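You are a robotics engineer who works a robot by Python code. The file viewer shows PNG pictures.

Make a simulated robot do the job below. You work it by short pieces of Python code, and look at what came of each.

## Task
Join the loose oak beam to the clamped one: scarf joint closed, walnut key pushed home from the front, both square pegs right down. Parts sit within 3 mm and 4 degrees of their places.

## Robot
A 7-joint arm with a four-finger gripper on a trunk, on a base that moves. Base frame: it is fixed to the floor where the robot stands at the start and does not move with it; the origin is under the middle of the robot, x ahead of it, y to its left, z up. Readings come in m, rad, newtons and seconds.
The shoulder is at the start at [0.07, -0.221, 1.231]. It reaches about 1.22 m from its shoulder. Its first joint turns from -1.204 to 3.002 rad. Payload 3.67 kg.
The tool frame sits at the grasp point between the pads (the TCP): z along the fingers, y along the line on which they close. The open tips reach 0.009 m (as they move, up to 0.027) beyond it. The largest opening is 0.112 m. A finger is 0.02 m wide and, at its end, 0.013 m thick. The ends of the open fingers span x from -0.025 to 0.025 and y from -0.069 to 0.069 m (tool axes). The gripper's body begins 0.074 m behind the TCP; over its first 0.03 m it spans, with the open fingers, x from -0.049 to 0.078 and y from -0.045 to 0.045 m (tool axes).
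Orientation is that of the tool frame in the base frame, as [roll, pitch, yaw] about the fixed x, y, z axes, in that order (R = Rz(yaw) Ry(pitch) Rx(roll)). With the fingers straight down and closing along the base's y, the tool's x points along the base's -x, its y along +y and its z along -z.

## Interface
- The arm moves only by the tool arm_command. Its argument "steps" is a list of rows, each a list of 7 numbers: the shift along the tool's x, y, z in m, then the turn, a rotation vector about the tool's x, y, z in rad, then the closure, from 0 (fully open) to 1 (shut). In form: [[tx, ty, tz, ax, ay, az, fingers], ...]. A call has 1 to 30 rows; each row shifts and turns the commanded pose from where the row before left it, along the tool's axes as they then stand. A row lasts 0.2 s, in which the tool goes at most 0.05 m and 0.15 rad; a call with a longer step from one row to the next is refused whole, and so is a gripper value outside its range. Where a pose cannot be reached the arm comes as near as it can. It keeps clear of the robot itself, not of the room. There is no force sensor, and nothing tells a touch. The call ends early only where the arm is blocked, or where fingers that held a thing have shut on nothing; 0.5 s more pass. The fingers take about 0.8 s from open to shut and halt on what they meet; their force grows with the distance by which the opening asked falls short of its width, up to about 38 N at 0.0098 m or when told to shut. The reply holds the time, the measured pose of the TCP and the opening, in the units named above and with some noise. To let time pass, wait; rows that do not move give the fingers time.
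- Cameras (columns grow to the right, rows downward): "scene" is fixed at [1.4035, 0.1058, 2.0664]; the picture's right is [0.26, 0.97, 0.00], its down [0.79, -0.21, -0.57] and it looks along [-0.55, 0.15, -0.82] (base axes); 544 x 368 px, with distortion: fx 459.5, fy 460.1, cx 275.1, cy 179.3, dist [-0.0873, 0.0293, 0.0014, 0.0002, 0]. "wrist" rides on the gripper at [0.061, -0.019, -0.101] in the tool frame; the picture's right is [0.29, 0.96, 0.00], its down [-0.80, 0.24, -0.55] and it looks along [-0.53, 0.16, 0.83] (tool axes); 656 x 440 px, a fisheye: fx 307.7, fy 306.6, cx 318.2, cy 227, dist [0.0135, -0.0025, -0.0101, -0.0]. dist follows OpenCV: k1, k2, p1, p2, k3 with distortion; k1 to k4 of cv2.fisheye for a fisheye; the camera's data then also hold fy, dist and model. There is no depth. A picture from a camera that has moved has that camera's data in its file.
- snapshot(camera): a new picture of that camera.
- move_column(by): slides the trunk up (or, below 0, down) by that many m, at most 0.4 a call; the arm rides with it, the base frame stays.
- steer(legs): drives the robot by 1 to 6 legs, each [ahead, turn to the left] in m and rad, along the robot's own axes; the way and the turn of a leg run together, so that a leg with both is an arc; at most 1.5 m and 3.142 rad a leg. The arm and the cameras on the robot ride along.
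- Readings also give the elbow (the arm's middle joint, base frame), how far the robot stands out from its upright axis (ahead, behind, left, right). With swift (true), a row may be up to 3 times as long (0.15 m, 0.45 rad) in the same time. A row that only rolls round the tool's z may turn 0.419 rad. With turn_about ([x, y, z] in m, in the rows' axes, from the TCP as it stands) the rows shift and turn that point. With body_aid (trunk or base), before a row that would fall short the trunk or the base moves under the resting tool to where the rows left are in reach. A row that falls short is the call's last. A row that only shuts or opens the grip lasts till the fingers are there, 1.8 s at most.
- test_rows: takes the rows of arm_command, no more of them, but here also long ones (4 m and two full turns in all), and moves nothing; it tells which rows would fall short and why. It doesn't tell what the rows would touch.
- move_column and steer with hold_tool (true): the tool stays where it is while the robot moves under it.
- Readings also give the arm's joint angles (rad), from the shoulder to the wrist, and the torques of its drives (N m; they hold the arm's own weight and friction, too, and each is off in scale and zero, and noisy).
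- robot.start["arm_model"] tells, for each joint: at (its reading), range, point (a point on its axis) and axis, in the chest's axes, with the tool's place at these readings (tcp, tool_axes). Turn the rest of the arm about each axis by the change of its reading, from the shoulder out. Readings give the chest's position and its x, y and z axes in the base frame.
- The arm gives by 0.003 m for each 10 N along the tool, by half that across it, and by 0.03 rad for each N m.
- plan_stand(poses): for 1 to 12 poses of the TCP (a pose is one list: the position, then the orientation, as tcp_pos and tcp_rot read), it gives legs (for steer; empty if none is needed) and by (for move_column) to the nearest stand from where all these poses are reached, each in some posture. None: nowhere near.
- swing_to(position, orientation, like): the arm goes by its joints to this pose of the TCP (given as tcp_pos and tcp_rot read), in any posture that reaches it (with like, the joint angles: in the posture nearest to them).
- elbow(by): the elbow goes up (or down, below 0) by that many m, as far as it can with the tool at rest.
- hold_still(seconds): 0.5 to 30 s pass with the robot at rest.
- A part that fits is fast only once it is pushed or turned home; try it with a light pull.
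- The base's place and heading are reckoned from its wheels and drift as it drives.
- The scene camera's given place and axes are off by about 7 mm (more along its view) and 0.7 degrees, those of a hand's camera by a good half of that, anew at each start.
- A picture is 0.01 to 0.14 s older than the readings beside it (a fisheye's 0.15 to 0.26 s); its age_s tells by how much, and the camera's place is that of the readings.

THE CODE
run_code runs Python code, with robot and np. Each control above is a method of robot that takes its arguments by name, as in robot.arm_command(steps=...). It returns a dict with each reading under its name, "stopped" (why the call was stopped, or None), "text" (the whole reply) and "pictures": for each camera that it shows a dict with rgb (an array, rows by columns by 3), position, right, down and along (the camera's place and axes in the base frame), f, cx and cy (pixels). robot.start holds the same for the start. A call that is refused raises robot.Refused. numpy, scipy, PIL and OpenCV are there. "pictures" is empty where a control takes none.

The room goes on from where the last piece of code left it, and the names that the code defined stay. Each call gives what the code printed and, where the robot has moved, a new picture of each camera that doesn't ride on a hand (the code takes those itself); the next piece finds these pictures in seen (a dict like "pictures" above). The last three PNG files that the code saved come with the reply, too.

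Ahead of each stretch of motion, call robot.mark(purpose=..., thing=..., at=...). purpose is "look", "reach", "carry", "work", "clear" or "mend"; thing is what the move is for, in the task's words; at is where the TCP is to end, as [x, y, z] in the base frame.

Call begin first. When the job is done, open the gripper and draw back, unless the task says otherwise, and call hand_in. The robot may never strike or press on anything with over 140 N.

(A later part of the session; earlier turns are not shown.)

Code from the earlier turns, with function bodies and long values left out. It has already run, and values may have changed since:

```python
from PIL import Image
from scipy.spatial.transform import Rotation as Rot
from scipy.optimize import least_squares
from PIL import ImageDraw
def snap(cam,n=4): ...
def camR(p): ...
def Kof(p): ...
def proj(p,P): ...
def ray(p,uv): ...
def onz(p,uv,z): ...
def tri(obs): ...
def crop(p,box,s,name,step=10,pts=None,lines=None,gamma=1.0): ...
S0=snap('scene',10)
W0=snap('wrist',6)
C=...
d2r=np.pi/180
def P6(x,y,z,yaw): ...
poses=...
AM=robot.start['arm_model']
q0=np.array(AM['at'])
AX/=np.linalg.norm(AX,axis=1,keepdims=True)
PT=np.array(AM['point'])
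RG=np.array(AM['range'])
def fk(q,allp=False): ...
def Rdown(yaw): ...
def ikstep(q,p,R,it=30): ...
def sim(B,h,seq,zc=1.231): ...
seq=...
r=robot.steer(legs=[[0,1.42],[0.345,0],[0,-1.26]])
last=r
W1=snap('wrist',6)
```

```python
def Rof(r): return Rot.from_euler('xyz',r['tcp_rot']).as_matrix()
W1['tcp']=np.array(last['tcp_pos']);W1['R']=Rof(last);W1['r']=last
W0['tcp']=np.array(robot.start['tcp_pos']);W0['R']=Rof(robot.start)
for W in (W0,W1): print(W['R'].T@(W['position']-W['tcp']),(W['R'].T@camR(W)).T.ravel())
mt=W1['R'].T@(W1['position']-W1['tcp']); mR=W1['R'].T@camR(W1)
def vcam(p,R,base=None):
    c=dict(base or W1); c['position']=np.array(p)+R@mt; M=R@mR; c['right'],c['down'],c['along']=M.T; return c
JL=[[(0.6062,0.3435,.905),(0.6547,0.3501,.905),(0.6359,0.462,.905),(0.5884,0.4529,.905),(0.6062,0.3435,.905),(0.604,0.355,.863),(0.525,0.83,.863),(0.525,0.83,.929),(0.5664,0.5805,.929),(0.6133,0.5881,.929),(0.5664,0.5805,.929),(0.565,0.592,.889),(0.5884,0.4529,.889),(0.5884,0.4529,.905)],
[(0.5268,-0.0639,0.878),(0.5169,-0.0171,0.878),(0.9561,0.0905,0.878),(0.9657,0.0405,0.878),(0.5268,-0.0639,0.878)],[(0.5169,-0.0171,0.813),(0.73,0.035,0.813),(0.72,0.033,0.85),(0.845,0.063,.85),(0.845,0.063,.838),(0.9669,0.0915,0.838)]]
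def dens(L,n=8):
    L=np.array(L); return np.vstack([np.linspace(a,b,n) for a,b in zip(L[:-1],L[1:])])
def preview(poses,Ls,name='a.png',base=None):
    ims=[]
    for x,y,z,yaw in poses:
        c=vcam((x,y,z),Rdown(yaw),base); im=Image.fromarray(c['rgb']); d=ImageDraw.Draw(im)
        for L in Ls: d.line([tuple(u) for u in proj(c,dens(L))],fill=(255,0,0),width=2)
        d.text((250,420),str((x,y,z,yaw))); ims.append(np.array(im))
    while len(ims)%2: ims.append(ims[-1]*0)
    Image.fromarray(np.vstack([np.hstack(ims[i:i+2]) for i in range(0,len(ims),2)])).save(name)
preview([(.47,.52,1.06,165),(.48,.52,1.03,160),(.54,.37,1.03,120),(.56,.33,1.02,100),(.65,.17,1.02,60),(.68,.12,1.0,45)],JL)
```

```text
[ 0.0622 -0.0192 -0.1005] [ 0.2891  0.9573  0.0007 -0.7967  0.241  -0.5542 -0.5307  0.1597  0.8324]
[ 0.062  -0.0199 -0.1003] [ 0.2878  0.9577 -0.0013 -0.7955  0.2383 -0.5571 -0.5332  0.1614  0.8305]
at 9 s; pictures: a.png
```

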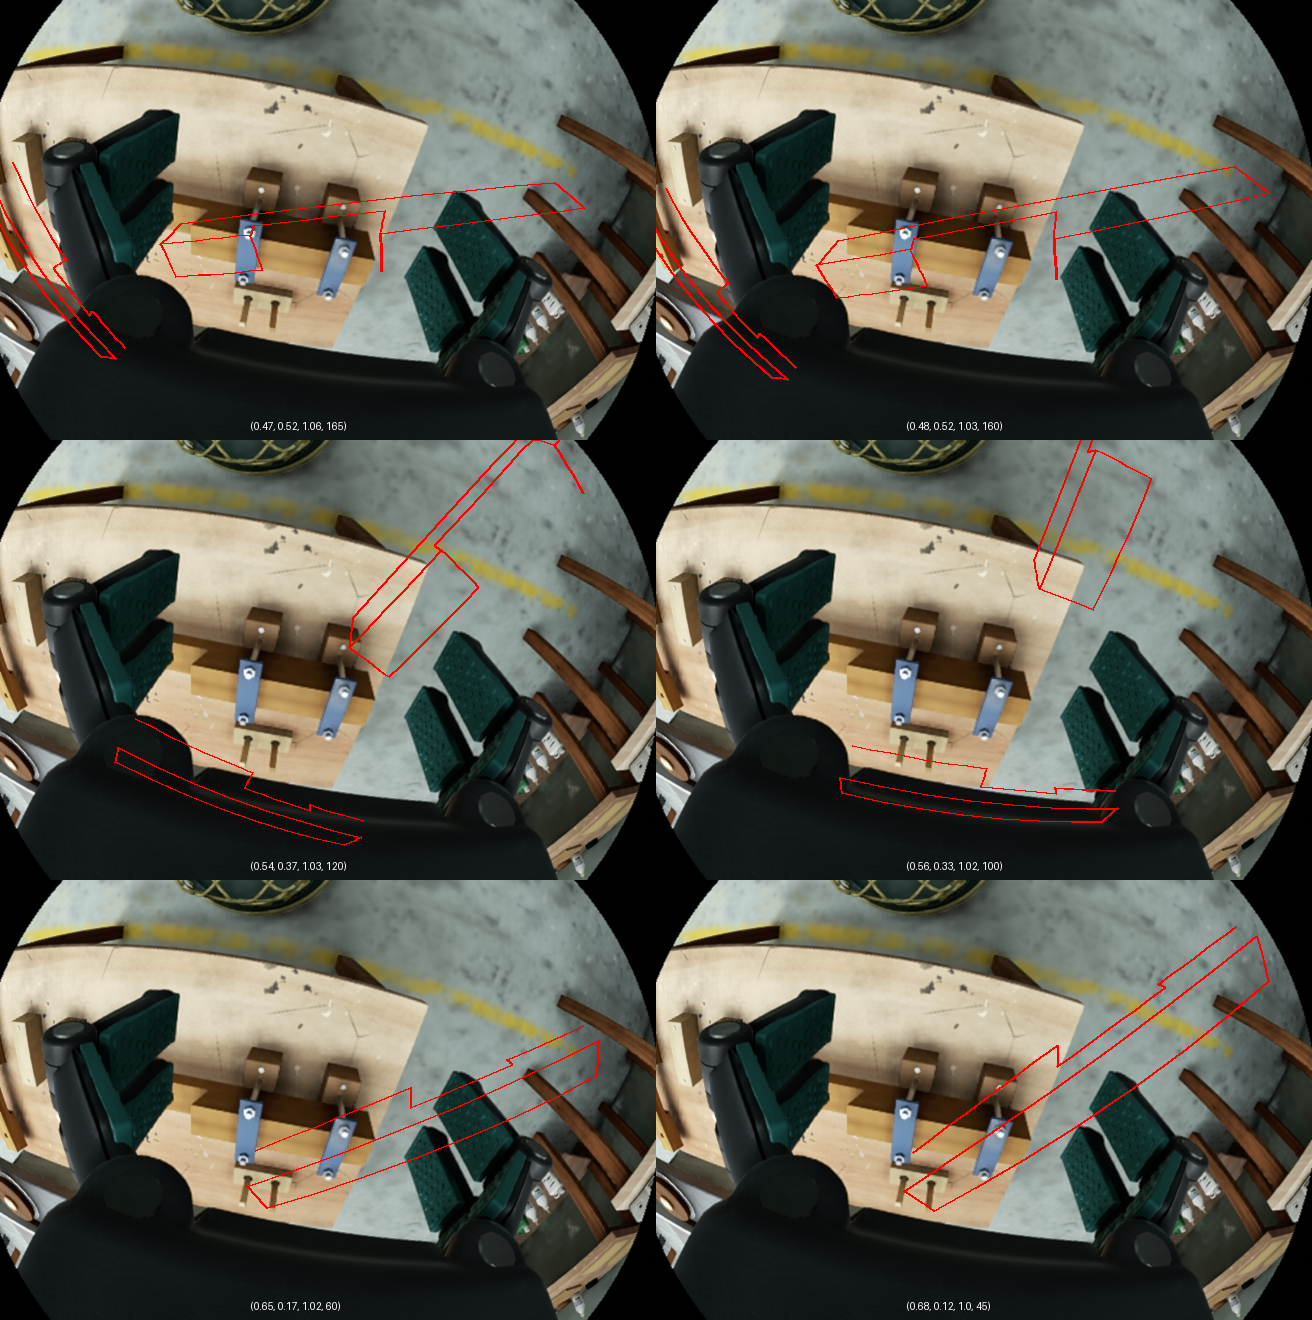

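```python
from scipy.interpolate import PchipInterpolator
cmd={'p':np.array(last['tcp_pos']),'R':Rof(last)}
LOG=[]
def yawof(R): return np.arctan2(R[1,0],R[0,0])/d2r
def plan(wps,v=0.04,w=0.13,ease=True):
    # wps: list of (pos,R); smooth curve from the commanded pose through them
    ps=[cmd['p']]+[np.array(a,float) for a,_ in wps]; Rs=[cmd['R']]+[b for _,b in wps]
    F=Rot.from_euler('x',np.pi).as_matrix()
    E=np.unwrap(np.array([Rot.from_matrix(R@F).as_euler('xyz') for R in Rs]),axis=0)
    X=np.c_[np.array(ps),E]
    cost=lambda D:np.maximum(np.linalg.norm(D[:,:3],axis=1)/v,np.linalg.norm(D[:,3:],axis=1)/w)
    s=np.r_[0,np.cumsum(np.maximum(cost(np.diff(X,axis=0)),1e-4))]
    f=PchipInterpolator(s,X); u=np.linspace(0,s[-1],600); L=np.r_[0,np.cumsum(cost(np.diff(f(u),axis=0))+1e-12)]
    n=1
    while True:
        k=np.arange(n); prof=np.minimum(1,np.minimum(k+1,n-k)/(2.5 if ease else 1))
        if prof.sum()>=L[-1]: break
        n+=1
    Y=f(np.interp(np.cumsum(prof)/prof.sum()*L[-1],L,u))
    return [(y[:3],Rot.from_euler('xyz',y[3:]).as_matrix()@F) for y in Y]
grip={'g':0.0}
def rows_of(P,g=None):
    rows=[];p,R=cmd['p'],cmd['R']; g=grip['g'] if g is None else g
    for a,b in P:
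        rows.append([float(x) for x in np.r_[R.T@(a-p),Rot.from_matrix(R.T@b).as_rotvec(),g]]);p,R=a,b
    return rows
def go(wps,g=None,v=0.04,w=0.13,test=False,ease=True):
    global last
    P=plan(wps,v,w,ease); rows=rows_of(P,g)
    if test: print(len(rows),robot.test_rows(steps=rows[:30])['text']); return
    for i in range(0,len(rows),30):
        last=robot.arm_command(steps=rows[i:i+30])
        if last['stopped']: break
    if g is not None: grip['g']=g
    cmd['p'],cmd['R']=P[-1]
    return report(len(rows))
def report(n=0):
    e=np.array(last['tcp_pos'])-cmd['p']; er=Rot.from_matrix(Rof(last)@cmd['R'].T).as_rotvec()
    LOG.append((cmd['p'].copy(),cmd['R'].copy(),{k:v for k,v in last.items() if k!='pictures'}))
    print('rows',n,'t',last['t'],'stopped',last['stopped'],'tcp',last['tcp_pos'],'err mm',(e*1e3).round(1),'mrad',(er*1e3).round(1),'gap',last['finger_gap'],'\n  q',last['joint angles'],'tau',last['joint torques'])
    return last
def fingers(g):
    global last
    last=robot.arm_command(steps=[[0,0,0,0,0,0,g]]); grip['g']=g; return report(1)
V={'W0':W0,'W1':W1}
def look(name,n=6):
    p=snap('wrist',n); p['tcp']=np.array(last['tcp_pos']);p['R']=Rof(last);p['cp']=cmd['p'].copy();p['cR']=cmd['R'].copy();p['r']={k:v for k,v in last.items() if k!='pictures'}; V[name]=p
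    print(name,'mount vs cmd',cmd['R'].T@(p['position']-cmd['p']),Rot.from_matrix(cmd['R'].T@camR(p)@mR.T).as_rotvec())
    return p
go([((.48,.51,1.035),Rdown(160)),((.62,.33,1.02),Rdown(100)),((.69,.15,1.01),Rdown(55))],test=True)
robot.mark(purpose='reach',thing='loose oak beam',at=[0.71,0.005,0.87])
go([((.48,.51,1.035),Rdown(160))]); print(last['pictures'].keys())
crop(look('W2'),(0,0,656,440),2,'a.png',step=50)
```

```text
22 every row is in reach
rows 8 t 10.9 stopped None tcp [0.4794, 0.5094, 1.0368] err mm [-0.6 -0.6  1.8] mrad [ 7.3  3.7 -1.5] gap 0.1121 
  q [2.004, 0.234, 1.278, 2.246, 1.803, 1.166, -0.792] tau [43.71, 0.28, 9.83, -4.69, -0.12, 0.15, -0.67]
dict_keys([])
W2 mount vs cmd [ 0.0616 -0.0201 -0.1024] [-0.0023  0.0081  0.0007]
at 11 s; pictures: scene, a.png
```

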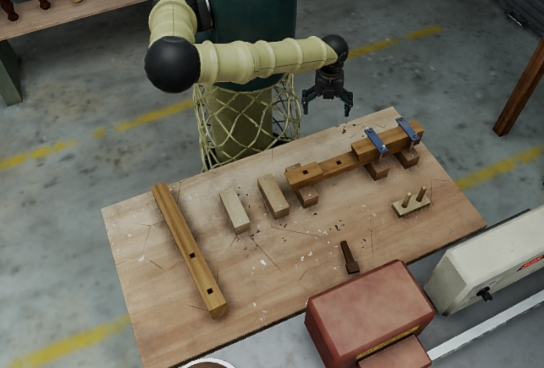

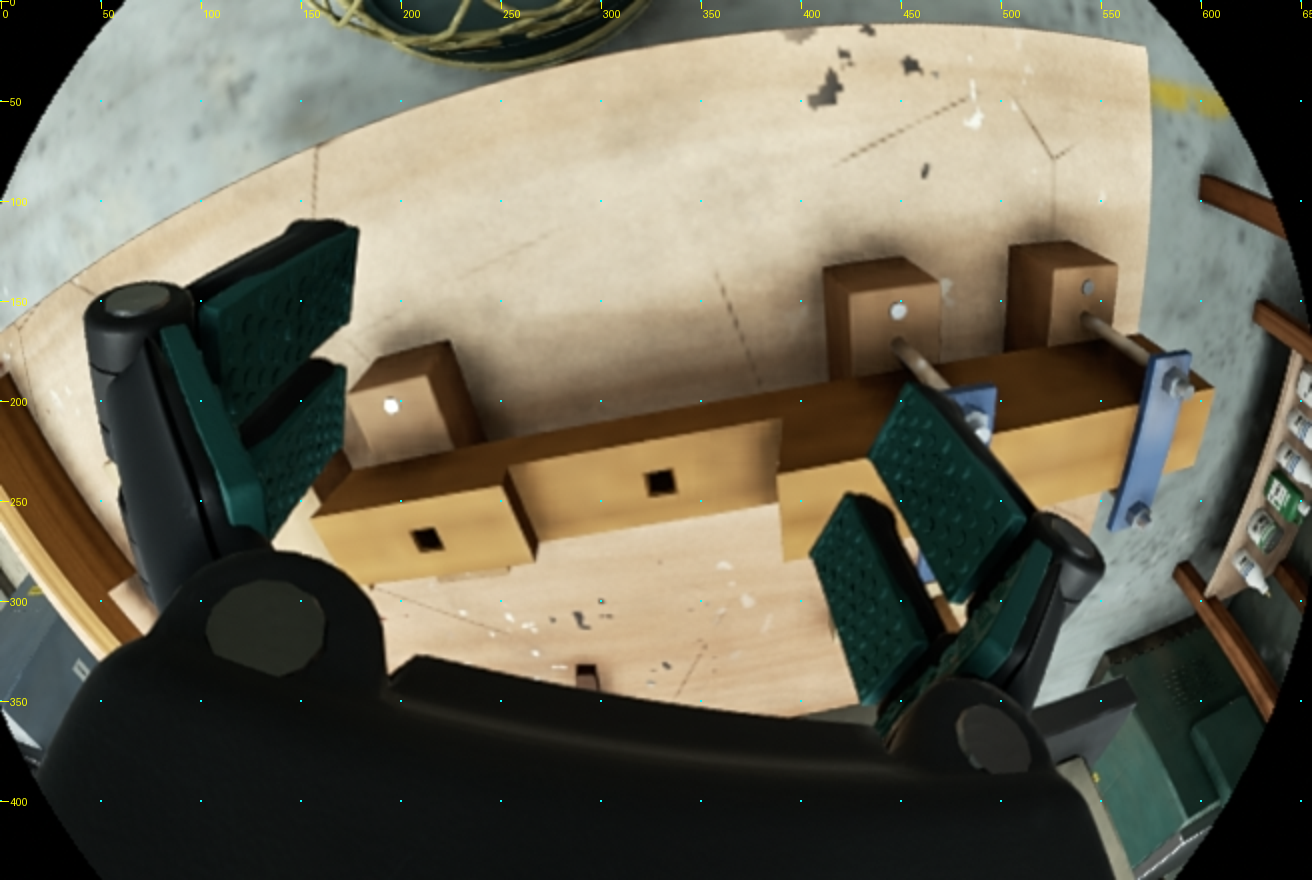

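```python
go([((.60,.35,1.02),Rdown(105))])
crop(look('W3'),(0,0,656,440),2,'a.png',step=50)
go([((.69,.16,1.01),Rdown(58))])
crop(look('W4'),(0,0,656,440),2,'b.png',step=50)
```

```text
rows 9 t 13.1 stopped None tcp [0.5996, 0.35, 1.0209] err mm [-0.4  0.   0.9] mrad [ 2.7  1.3 -2.6] gap 0.1121 
  q [2.07, 0.59, 1.056, 2.257, 1.772, 1.148, -0.22] tau [43.42, -6.28, 9.65, -4.02, -0.14, 0.17, -0.62]
W3 mount vs cmd [ 0.0596 -0.0185 -0.1015] [0.0019 0.0066 0.0028]
rows 8 t 15.7 stopped None tcp [0.6908, 0.1597, 1.0112] err mm [ 0.8 -0.3  1.2] mrad [1.9 3.  2.7] gap 0.1121 
  q [2.164, 0.93, 0.857, 2.166, 1.749, 1.204, 0.157] tau [39.62, -15.64, 10.37, -3.24, -0.09, 0.1, -0.64]
W4 mount vs cmd [ 0.0605 -0.018  -0.1022] [ 0.0065  0.0058 -0.0029]
at 16 s; pictures: scene, a.png, b.png
```

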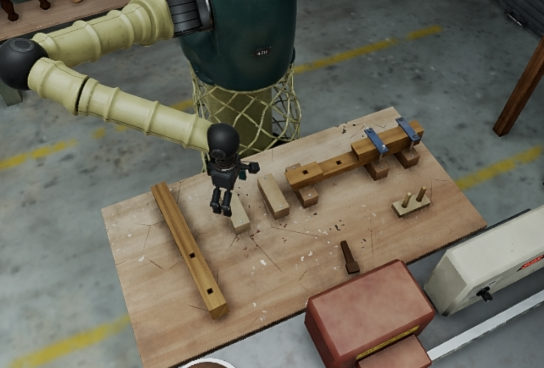

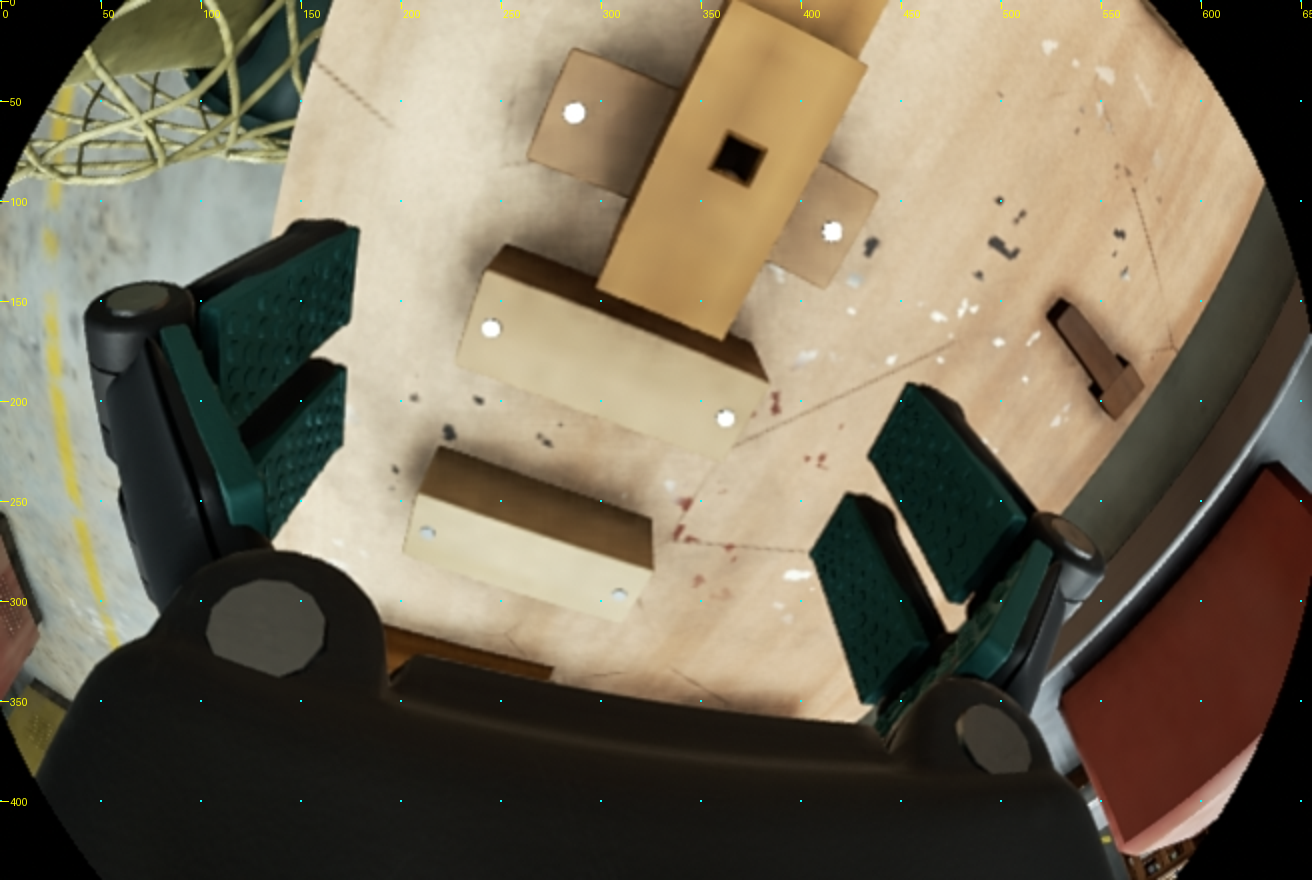

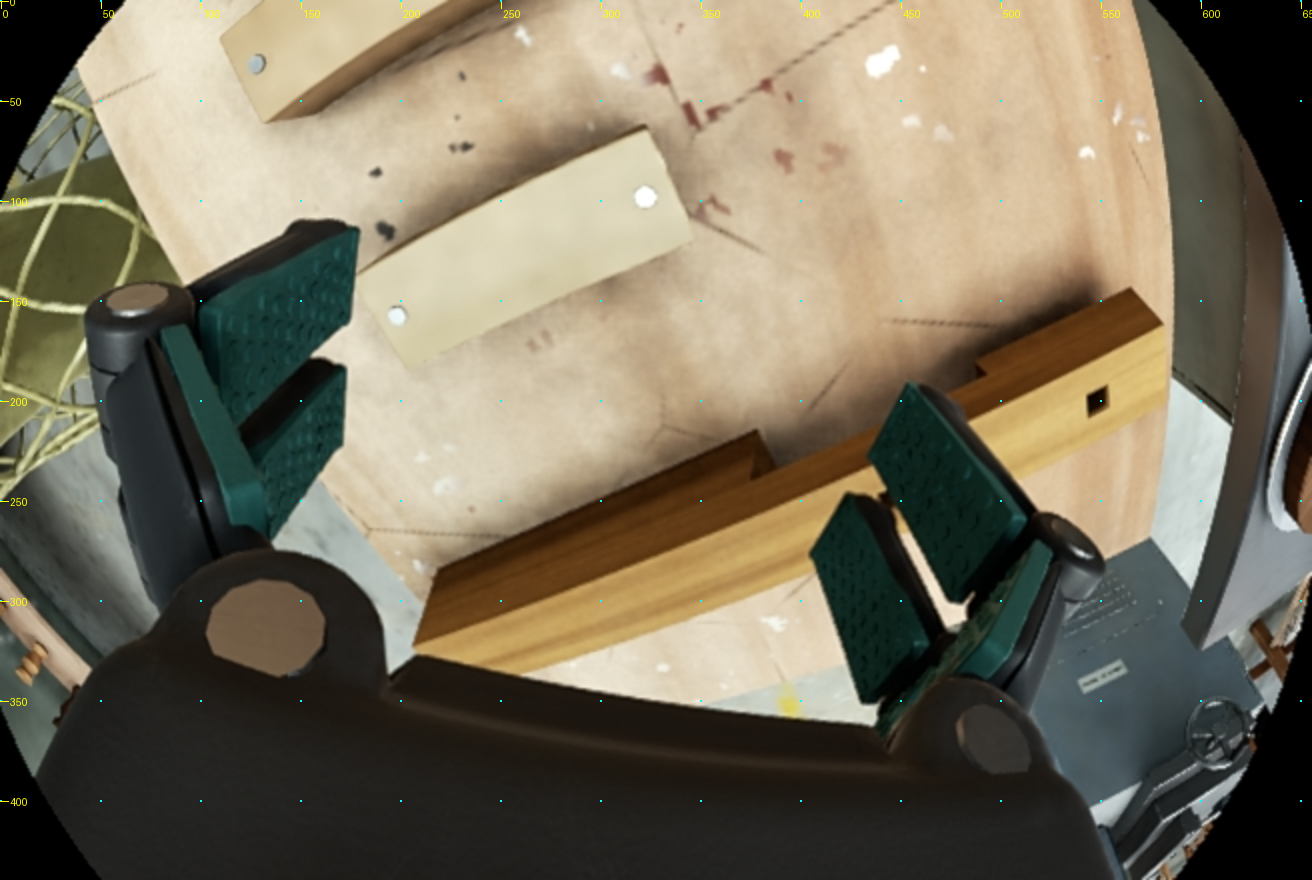

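```python
crop(V['W2'],(145,160,410,345),6,'a.png',gamma=0.7)
crop(V['W3'],(220,0,460,230),6,'b.png',gamma=0.8)
crop(V['W4'],(350,125,600,290),6,'c.png',gamma=0.6)
```

```text
at 16 s; pictures: a.png, b.png, c.png
```

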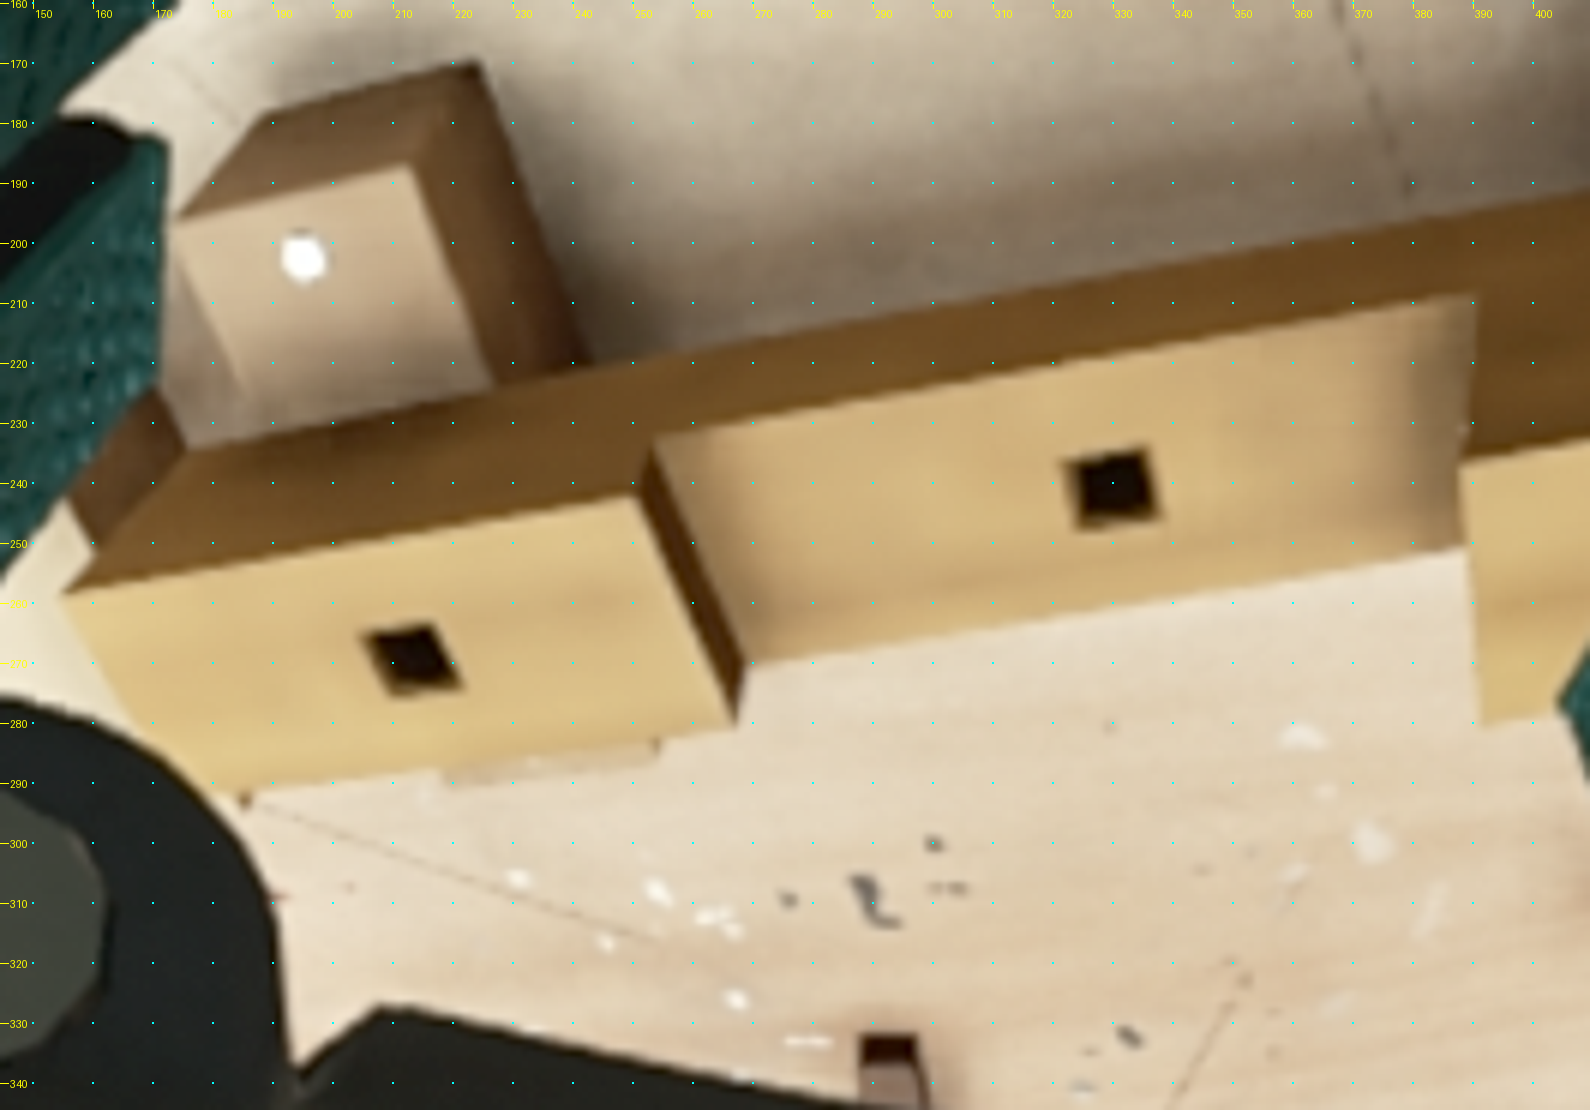

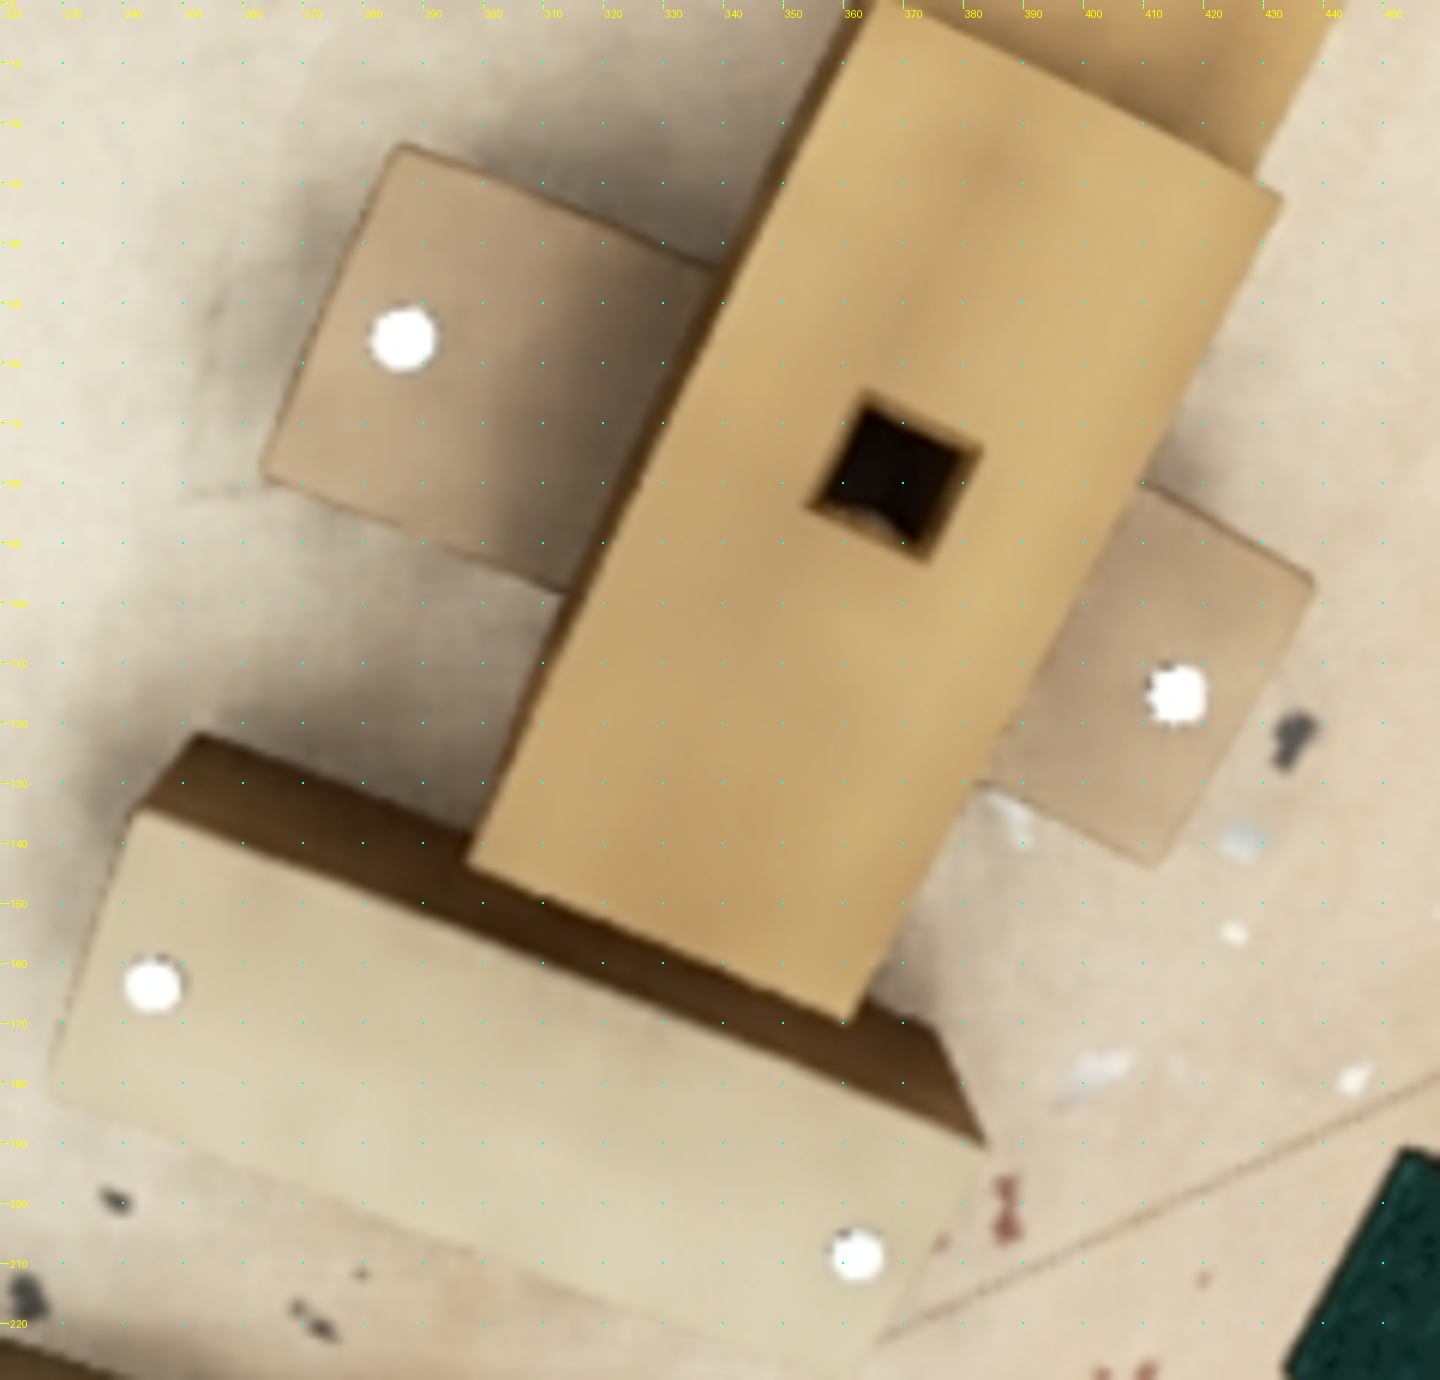

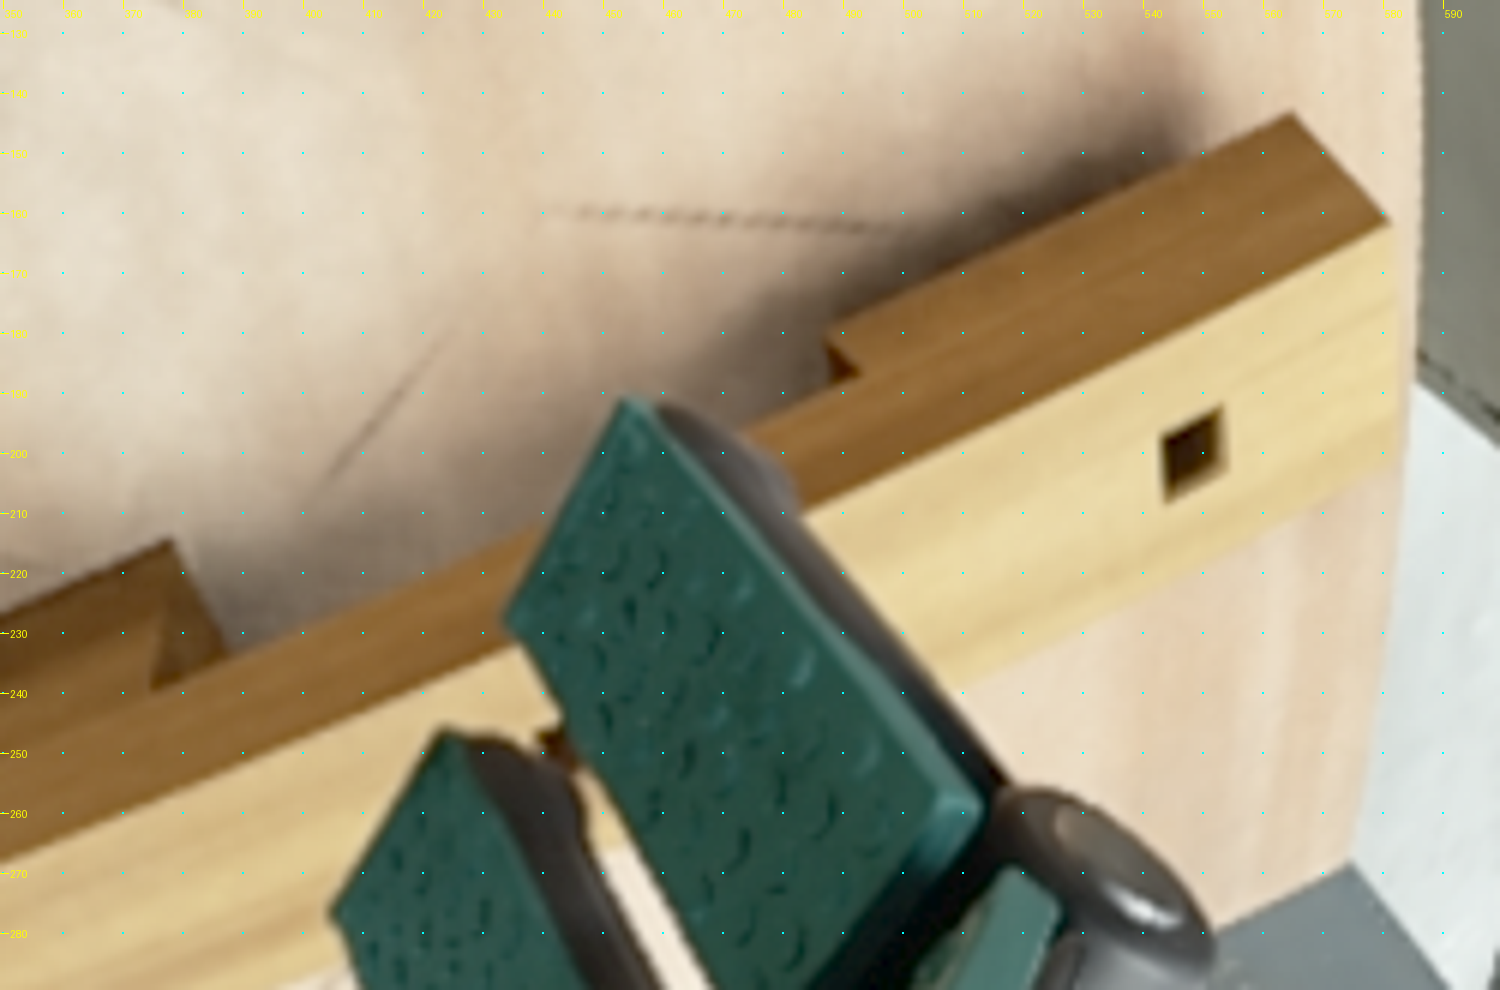

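```python
def blob(p,uv,r,sign):
    g=p['rgb'].astype(float); g=g[...,2] if sign>0 else g.mean(2)
    u,v=uv
    for _ in range(4):
        x0,y0=int(round(u))-r,int(round(v))-r
        if x0<0 or y0<0: return uv
        a=g[y0:y0+2*r+1,x0:x0+2*r+1]*sign; yy,xx=np.mgrid[y0:y0+2*r+1,x0:x0+2*r+1]; d=np.hypot(xx-u,yy-v)
        bg=np.median(a[(d>r-1.2)&(d<r+.5)]); w=np.clip((a-bg)/(a[d<r].max()-bg)-0.3,0,0.4)*(d<r)
        u,v=(w*xx).sum()/w.sum(),(w*yy).sum()/w.sum()
    return (u,v)
V['S0']=S0
OB={}
def add(view,d,r=None,sign=0,half=False):
    for k,uv in d.items():
        if half: uv=(uv[0]/2-.5,uv[1]/2-.5)
        if sign:
            u2=blob(V[view],uv,r,sign)
            if np.hypot(u2[0]-uv[0],u2[1]-uv[1])>1.5: print('moved',view,k,uv,np.round(u2,1))
            uv=u2
        OB[(view,k)]=np.array(uv,float)
add('S0',{k:C[k][0] for k in('b1n','b1f','b2n','b2f','b3n','h1','h2','tipN','tipF','stN','stF')}); add('W0',{k:C[k][1] for k in('b1n','b1f','b2n','b2f','b3n','h1','h2','tipN','tipF','stN','stF')})
add('S0',{'b3f':(309.2,194.5),'shN':(350.3,143.5),'shF':(357.8,154.2),'Lh1':(191.7,254.9),'Lh2':(209.4,290.6),'LtN':(226,302.3),'LtF':(208.3,310.3),'LbN':(164.7,180.3),'LbF':(150.3,186),'tc':(392.5,106.2),'endN':(415.5,119.5),'endF':(423.3,129.5)})
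add('S0',{'d1':(238,194.4),'d2':(246.5,194.4),'d3':(238.7,187.2),'s1':(339.8,220),'s2':(329.8,228.7),'s3':(364,239.6),'e1':(353.6,124.5),'e2':(362.4,135.6)},3,-1)
add('S0',{'w':(262.5,262)},5,1);add('S0',{'w3':(328.1,241.7),'w4':(254,304)},3,1)
add('W0',{'d1':(219.2,217.2),'d2':(235,224),'d3':(227.2,205.2),'s1':(342.3,315.8),'s2':(322.3,318),'s3':(349.3,340.2)},4,-1);add('W0',{'w':(218,311)},6,1)
add('W1',{'e1':(615,217),'e2':(600,292)},6,-1,True); add('W1',{'b4n':(522,381),'b5n':(686,414)},5,1,True); add('W1',{'tc':(857,250),'shN':(383,450),'shF':(383,507),'endN':(749,520),'endF':(727,571)},half=True)
add('W2',{'tipN':(154.5,258.8),'tipNb':(175.7,234.3),'stN':(250.7,242),'stNb':(253.5,232.5),'stF':(267.3,280.8),'stFb':(268.8,270.3),'shNb':(390.7,208.3),'shN':(387.7,237.2),'shF':(391.3,280.7),'h1':(213.3,269.6),'h2':(329.8,240.9),'b3n':(195.2,202.5)})
add('W2',{'s1':(300.2,300.2),'s2':(275.8,309.5),'s3':(332.7,332.2)},4,-1); add('W2',{'w1':(230.8,305.8),'w2':(245.3,316.5),'w3':(267.2,326)},4,1)
add('W2',{'e1':(911,65),'e2':(925,171)},7,-1,True); add('W2',{'b4n':(898,311),'b5n':(1088,287)},6,1,True); add('W2',{'tc':(1147,46),'endN':(1214,387),'endF':(1193,466)},half=True)
add('W3',{'tipN':(297,143),'tipF':(361.3,169.8),'stF':(433.5,32.8),'h1':(368.6,78.9),'b3n':(286.7,56),'b3f':(415.7,115.2),'b2n':(245,163.8),'b2f':(362.3,208.7)})
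add('W3',{'b1n':(427,533),'b1f':(619,595)},6,1,True); add('W3',{'s1':(999,201),'s2':(978,275),'s3':(1119,234),'d1':(449,432),'d2':(479,400),'d3':(414,398)},5,-1,True); add('W3',{'w':(796,575)},8,1,True)
add('W4',{'LtNb':(564.7,143),'LtN':(581.3,161.5),'LtF':(583,201.8),'LstNb':(486.7,180.2),'LstN':(493.2,187),'LshNb':(378.3,214.2),'LshN':(374.3,239.8),'Lh2':(548.5,200)})
add('W4',{'LbN':(413,646),'LbNb':(437,569)},half=True); add('W4',{'b1n':(397,316),'b1f':(645,197),'b2n':(256,63)},8,1,True); add('W4',{'w':(882,61)},12,1,True);add('W4',{'w4':(1087,152)},6,1,True); add('W4',{'d1':(386,231),'d2':(376,173)},7,-1,True)
def adj(p,x):
    c=dict(p); M=camR(p); c['position']=p['position']+M@x[:3]; M=M@Rot.from_rotvec(x[3:6]).as_matrix(); c['right'],c['down'],c['along']=M.T; return c
def BA(verbose=True):
    global CAM,PTS,MOUNT
    from collections import Counter
    cnt=Counter(k for _,k in OB); names=[k for k in cnt if cnt[k]>1]; views=sorted({v for v,_ in OB})
    X0=np.array([tri([(V[v],uv) for (v,k),uv in OB.items() if k==n])[0] for n in names])
    nv=len(views); by={v:([names.index(k) for (vv,k) in OB if vv==v and k in names],np.array([uv for (vv,k),uv in OB.items() if vv==v and k in names])) for v in views}
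    def cams(x): return {v:adj(V[v],x[6+6*i:12+6*i]+(0 if v[0]=='S' else x[:6])) for i,v in enumerate(views)}
    tab=[i for i,n in enumerate(names) if n in('d1','d2','d3','s1','s2','s3','e1','e2','w','w1','w2','w3','w4')]
    def res(x):
        c=cams(x); X=x[6+6*nv:].reshape(-1,3); r=[x[:3]/.004,x[3:6]/.007]
        for i,v in enumerate(views):
            s=(.01,.015) if v[0]=='S' else (.01,.015) if v=='W0' else (.0005,.0018)
            r+=[x[6+6*i:9+6*i]/s[0],x[9+6*i:12+6*i]/s[1],((proj(c[v],X[by[v][0]])-by[v][1])/0.4).ravel()]
        r.append((X[tab,2]-X[tab,2].mean())/0.0003)
        return np.concatenate(r)
    s=least_squares(res,np.r_[np.zeros(6+6*nv),X0.ravel()],loss='soft_l1',f_scale=2,x_scale=0.001)
    x=s.x; CAM=cams(x); PTS=dict(zip(names,x[6+6*nv:].reshape(-1,3))); MOUNT=x[:6]
    sd=np.sqrt(np.diag(np.linalg.inv(s.jac.T@s.jac)))
    print('mount',x[:6],'sd',sd[:6],'cost',s.cost)
    for i,v in enumerate(views):
        e=proj(CAM[v],np.array([PTS[names[j]] for j in by[v][0]]))-by[v][1]
        print(v,x[6+6*i:12+6*i],'rms %.2f'%np.sqrt((e**2).mean()),[(names[j],ee.round(1)) for j,ee in zip(by[v][0],e) if np.abs(ee).max()>1])
    if verbose:
        for n in names: print(n,PTS[n],cnt[n])
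BA()
```

```text
mount [ 0.0066  0.0007  0.0004  0.0015  0.0108 -0.0061] sd [0.0014 0.0024 0.0033 0.002  0.0032 0.0039] cost 44.66109386057953
S0 [ 0.0048  0.0032 -0.0013  0.0076 -0.0085  0.006 ] rms 0.26 []
W0 [-0.0026  0.0017  0.0013  0.0019 -0.0051  0.0047] rms 0.27 []
W1 [-0.0005 -0.     -0.0001  0.     -0.0042  0.0006] rms 0.20 []
W2 [ 0.0007  0.0005 -0.0003  0.0005  0.0026 -0.0009] rms 0.17 []
W3 [-0.0002 -0.0005 -0.0002  0.0011  0.0015 -0.0035] rms 0.20 []
W4 [ 0.0002  0.0001  0.0008 -0.0016 -0.0001  0.0032] rms 0.14 []
b1n [0.5915 0.1598 0.8703] 4
b1f [0.7067 0.1779 0.8698] 4
b2n [0.5713 0.2892 0.8698] 4
b2f [0.6865 0.307  0.8698] 3
b3n [0.5562 0.3886 0.8695] 4
h1 [0.6124 0.4074 0.9112] 4
h2 [0.5936 0.526  0.8947] 3
tipN [0.5967 0.3425 0.9109] 4
tipF [0.6473 0.3499 0.9106] 3
stN [0.5807 0.4521 0.9095] 3
stF [0.6291 0.4614 0.9112] 4
b3f [0.6714 0.4063 0.8692] 2
shN [0.5624 0.5726 0.9367] 3
shF [0.6105 0.5802 0.9381] 3
Lh2 [0.9081 0.0484 0.8896] 2
LtN [0.951  0.0843 0.8885] 2
LtF [0.962  0.0357 0.8916] 2
LbN [ 0.5126 -0.0225  0.8902] 2
tc [0.3421 0.8411 0.817 ] 3
endN [0.5224 0.8195 0.9372] 3
endF [0.5713 0.8271 0.9385] 3
d1 [0.5784 0.1922 0.8186] 4
d2 [0.5846 0.222  0.8185] 4
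d3 [0.5504 0.2033 0.8185] 3
s1 [0.7577 0.4813 0.8186] 4
s2 [0.7774 0.4416 0.8186] 4
s3 [0.8416 0.5294 0.8186] 4
e1 [0.3938 0.6659 0.8185] 3
e2 [0.4517 0.6776 0.8185] 3
w [0.8305 0.2134 0.8186] 4
w3 [0.8197 0.4212 0.8186] 2
w4 [0.9503 0.1589 0.8186] 2
b4n [0.5161 0.6463 0.8693] 2
b5n [0.4973 0.7655 0.8691] 2
at 16 s; pictures: none, as the robot has not moved
```

```python
def toolcam(x=None):
    c=dict(W1); c['position']=mt.copy(); c['right'],c['down'],c['along']=mR.T; return adj(c,MOUNT if x is None else x)
ws=[v for v in V if v[0]=='W']
mt=np.mean([V[v]['R'].T@(V[v]['position']-V[v]['tcp']) for v in ws],0); mR=Rot.from_matrix([V[v]['R'].T@camR(V[v]) for v in ws]).mean().as_matrix()
for v in ws: print(v,V[v]['R'].T@(V[v]['position']-V[v]['tcp']),Rot.from_matrix(V[v]['R'].T@camR(V[v])@mR.T).as_rotvec())
FT=np.array([(x,y,0.009) for y in(-.056,.056) for x in(.025,.005,-.005,-.025)])
pp=proj(toolcam(),FT);print(pp, proj(toolcam(np.zeros(6)),FT))
crop(V['W4'],(90,100,200,280),6,'a.png',gamma=0.6,pts=pp)
crop(V['W3'],(395,180,530,360),6,'b.png',gamma=0.6,pts=pp)
```

```text
W0 [ 0.0622 -0.0192 -0.1005] [ 0.0008 -0.0001 -0.0009]
W1 [ 0.062  -0.0199 -0.1003] [-0.0021 -0.0028  0.0004]
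W2 [ 0.0619 -0.0189 -0.1003] [ 0.0012 -0.0007 -0.0004]
W3 [ 0.0598 -0.0183 -0.1004] [-0.0007  0.0007  0.0006]
W4 [ 0.0604 -0.0191 -0.1009] [0.0008 0.003  0.0003]
[[177.2365 117.6495]
 [172.1553 164.1837]
 [170.5689 185.3422]
 [168.8317 223.2445]
 [444.7557 194.0811]
 [423.976  231.3031]
 [414.0894 248.2227]
 [395.6273 278.6067]] [[195.6936 118.7488]
 [189.8317 165.7532]
 [187.8326 187.0924]
 [185.2646 225.2456]
 [461.2085 195.0062]
 [440.3672 231.7083]
 [430.365  248.4414]
 [411.5412 278.5761]]
at 16 s; pictures: a.png, b.png
```

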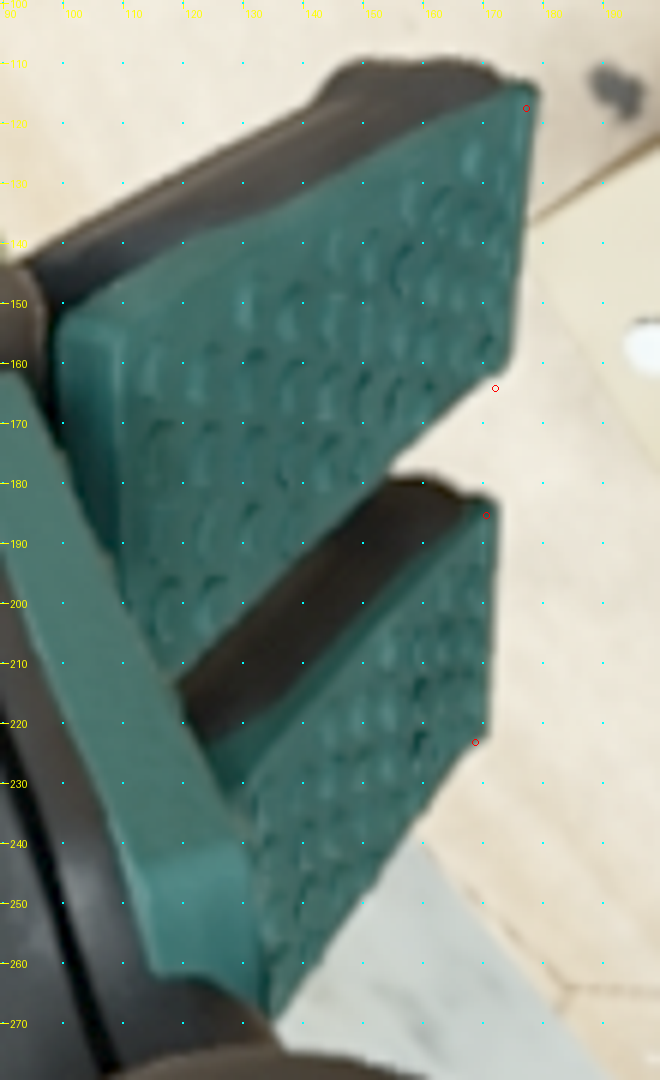

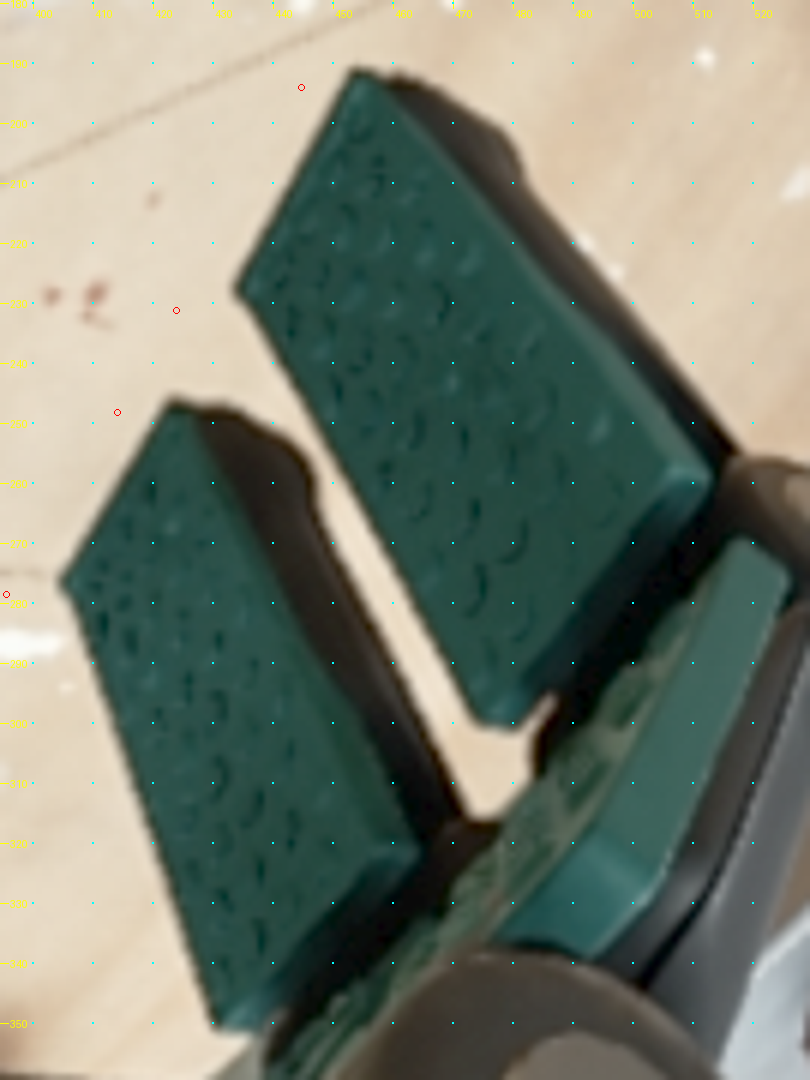

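```python
FO=np.array([(179.3,113.5),(174.3,160.8),(172.5,182.5),(170.6,222.3),(453.7,190.2),(433,227.8),(423.3,245.5),(404,276.5)])
def fuse():
    global mt,mR
    ws=[v for v in V if v[0]=='W']
    for v in ws:
        if 'pos0' not in V[v]: V[v]['pos0']=V[v]['position'].copy();V[v]['M0']=camR(V[v])
    mt=np.mean([V[v]['R'].T@(V[v]['pos0']-V[v]['tcp']) for v in ws],0); mR=Rot.from_matrix([V[v]['R'].T@V[v]['M0'] for v in ws]).mean().as_matrix()
    for v in ws: fuse1(V[v])
def fuse1(p):
    if 'pos0' not in p: p['pos0']=p['position'].copy();p['M0']=camR(p)
    M=Rot.from_matrix([p['M0'],p['R']@mR]).mean().as_matrix()
    p['position']=(p['pos0']+p['tcp']+M@mR.T@mt)/2; p['right'],p['down'],p['along']=M.T
TAB={'d1','d2','d3','s1','s2','s3','e1','e2','w','w1','w2','w3','w4'}
def BA(verbose=True):
    global CAM,PTS,MOUNT
    fuse()
    from collections import Counter
    cnt=Counter(k for _,k in OB); names=[k for k in cnt if cnt[k]>1]; views=sorted({v for v,_ in OB})
    X0=np.array([tri([(V[v],uv) for (v,k),uv in OB.items() if k==n])[0] for n in names])
    nv=len(views); by={v:([names.index(k) for (vv,k) in OB if vv==v and k in names],np.array([uv for (vv,k),uv in OB.items() if vv==v and k in names])) for v in views}
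    def cams(x): return {v:adj(V[v],x[6+6*i:12+6*i]+(0 if v[0]=='S' else x[:6])) for i,v in enumerate(views)}
    tab=[i for i,n in enumerate(names) if n in TAB]
    def res(x):
        c=cams(x); X=x[6+6*nv:-4].reshape(-1,3); r=[x[:3]/.004,x[3:6]/.007]; f=x[-4:]
        F=np.array([(xx,y,0.009+f[3]) for y in(-.056-f[2],.056+f[2]) for xx in(.025+f[0],.005+f[1],-.005-f[1],-.025-f[0])])
        r+=[f/.0005,((proj(toolcam(x[:6]),F)-FO)/0.6).ravel()]
        for i,v in enumerate(views):
            s=(.01,.015) if v[0]=='S' else (.01,.015) if v=='W0' else (.0005,.0013)
            r+=[x[6+6*i:9+6*i]/s[0],x[9+6*i:12+6*i]/s[1],((proj(c[v],X[by[v][0]])-by[v][1])/0.4).ravel()]
        r.append((X[tab,2]-X[tab,2].mean())/0.0003)
        return np.concatenate(r)
    s=least_squares(res,np.r_[np.zeros(6+6*nv),X0.ravel(),np.zeros(4)],loss='soft_l1',f_scale=2,x_scale=0.001)
    x=s.x; CAM=cams(x); PTS=dict(zip(names,x[6+6*nv:-4].reshape(-1,3))); MOUNT=x[:6]
    sd=np.sqrt(np.diag(np.linalg.inv(s.jac.T@s.jac)))
    print('mount',x[:6],'sd',sd[:6],'cost',s.cost,'fing',x[-4:])
    for i,v in enumerate(views):
        e=proj(CAM[v],np.array([PTS[names[j]] for j in by[v][0]]))-by[v][1]
        print(v,x[6+6*i:12+6*i],'rms %.2f'%np.sqrt((e**2).mean()),[(names[j],ee.round(1)) for j,ee in zip(by[v][0],e) if np.abs(ee).max()>1])
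    if verbose:
        for n in names: print(n,PTS[n],cnt[n])
BA()
```

```text
mount [0.0044 0.0018 0.0035 0.0012 0.0065 0.0022] sd [0.0003 0.0004 0.001  0.0017 0.0022 0.0013] cost 54.26396420049224 fing [-0.0001 -0.      0.0003 -0.    ]
S0 [-0.0026  0.0038  0.0073  0.0083 -0.0049  0.0142] rms 0.26 []
W0 [ 0.0008 -0.0007  0.0007  0.0021 -0.0058  0.0045] rms 0.27 []
W1 [-0.0011  0.0001 -0.     -0.0005 -0.0045  0.0006] rms 0.22 []
W2 [ 0.0012 -0.     -0.0007  0.001   0.0023 -0.0013] rms 0.17 []
W3 [ 0.0003 -0.0006 -0.0001  0.0009  0.0019 -0.0022] rms 0.22 []
W4 [ 0.0001  0.0005  0.0008 -0.0015 -0.0004  0.0021] rms 0.16 []
b1n [0.5887 0.1588 0.8698] 4
b1f [0.7035 0.1758 0.8694] 4
b2n [0.5699 0.2876 0.8694] 4
b2f [0.6846 0.3042 0.8694] 3
b3n [0.5559 0.3865 0.8693] 4
h1 [0.6118 0.4046 0.9108] 4
h2 [0.5944 0.5226 0.8944] 3
tipN [0.5956 0.3404 0.9105] 4
tipF [0.646  0.3471 0.91  ] 3
stN [0.5808 0.4493 0.909 ] 3
stF [0.6289 0.4581 0.9108] 4
b3f [0.6706 0.403  0.8687] 2
shN [0.5641 0.5692 0.9359] 3
shF [0.612  0.5763 0.9373] 3
Lh2 [0.9027 0.0453 0.889 ] 2
LtN [0.9457 0.0807 0.8879] 2
LtF [0.9563 0.0322 0.891 ] 2
LbN [ 0.5086 -0.0219  0.8898] 2
tc [0.3473 0.8386 0.817 ] 3
endN [0.5266 0.8154 0.9365] 3
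endF [0.5754 0.8224 0.9378] 3
d1 [0.576  0.1911 0.8185] 4
d2 [0.5825 0.2207 0.8184] 4
d3 [0.5483 0.2025 0.8184] 3
s1 [0.7572 0.4767 0.8185] 4
s2 [0.7764 0.4371 0.8185] 4
s3 [0.8411 0.5237 0.8184] 4
e1 [0.3971 0.6637 0.8184] 3
e2 [0.4549 0.6748 0.8184] 3
w [0.8268 0.2099 0.8185] 4
w3 [0.8182 0.4164 0.8185] 2
w4 [0.9454 0.1548 0.8185] 2
b4n [0.5188 0.6431 0.8688] 2
b5n [0.5012 0.7619 0.8686] 2
at 16 s; pictures: none, as the robot has not moved
```

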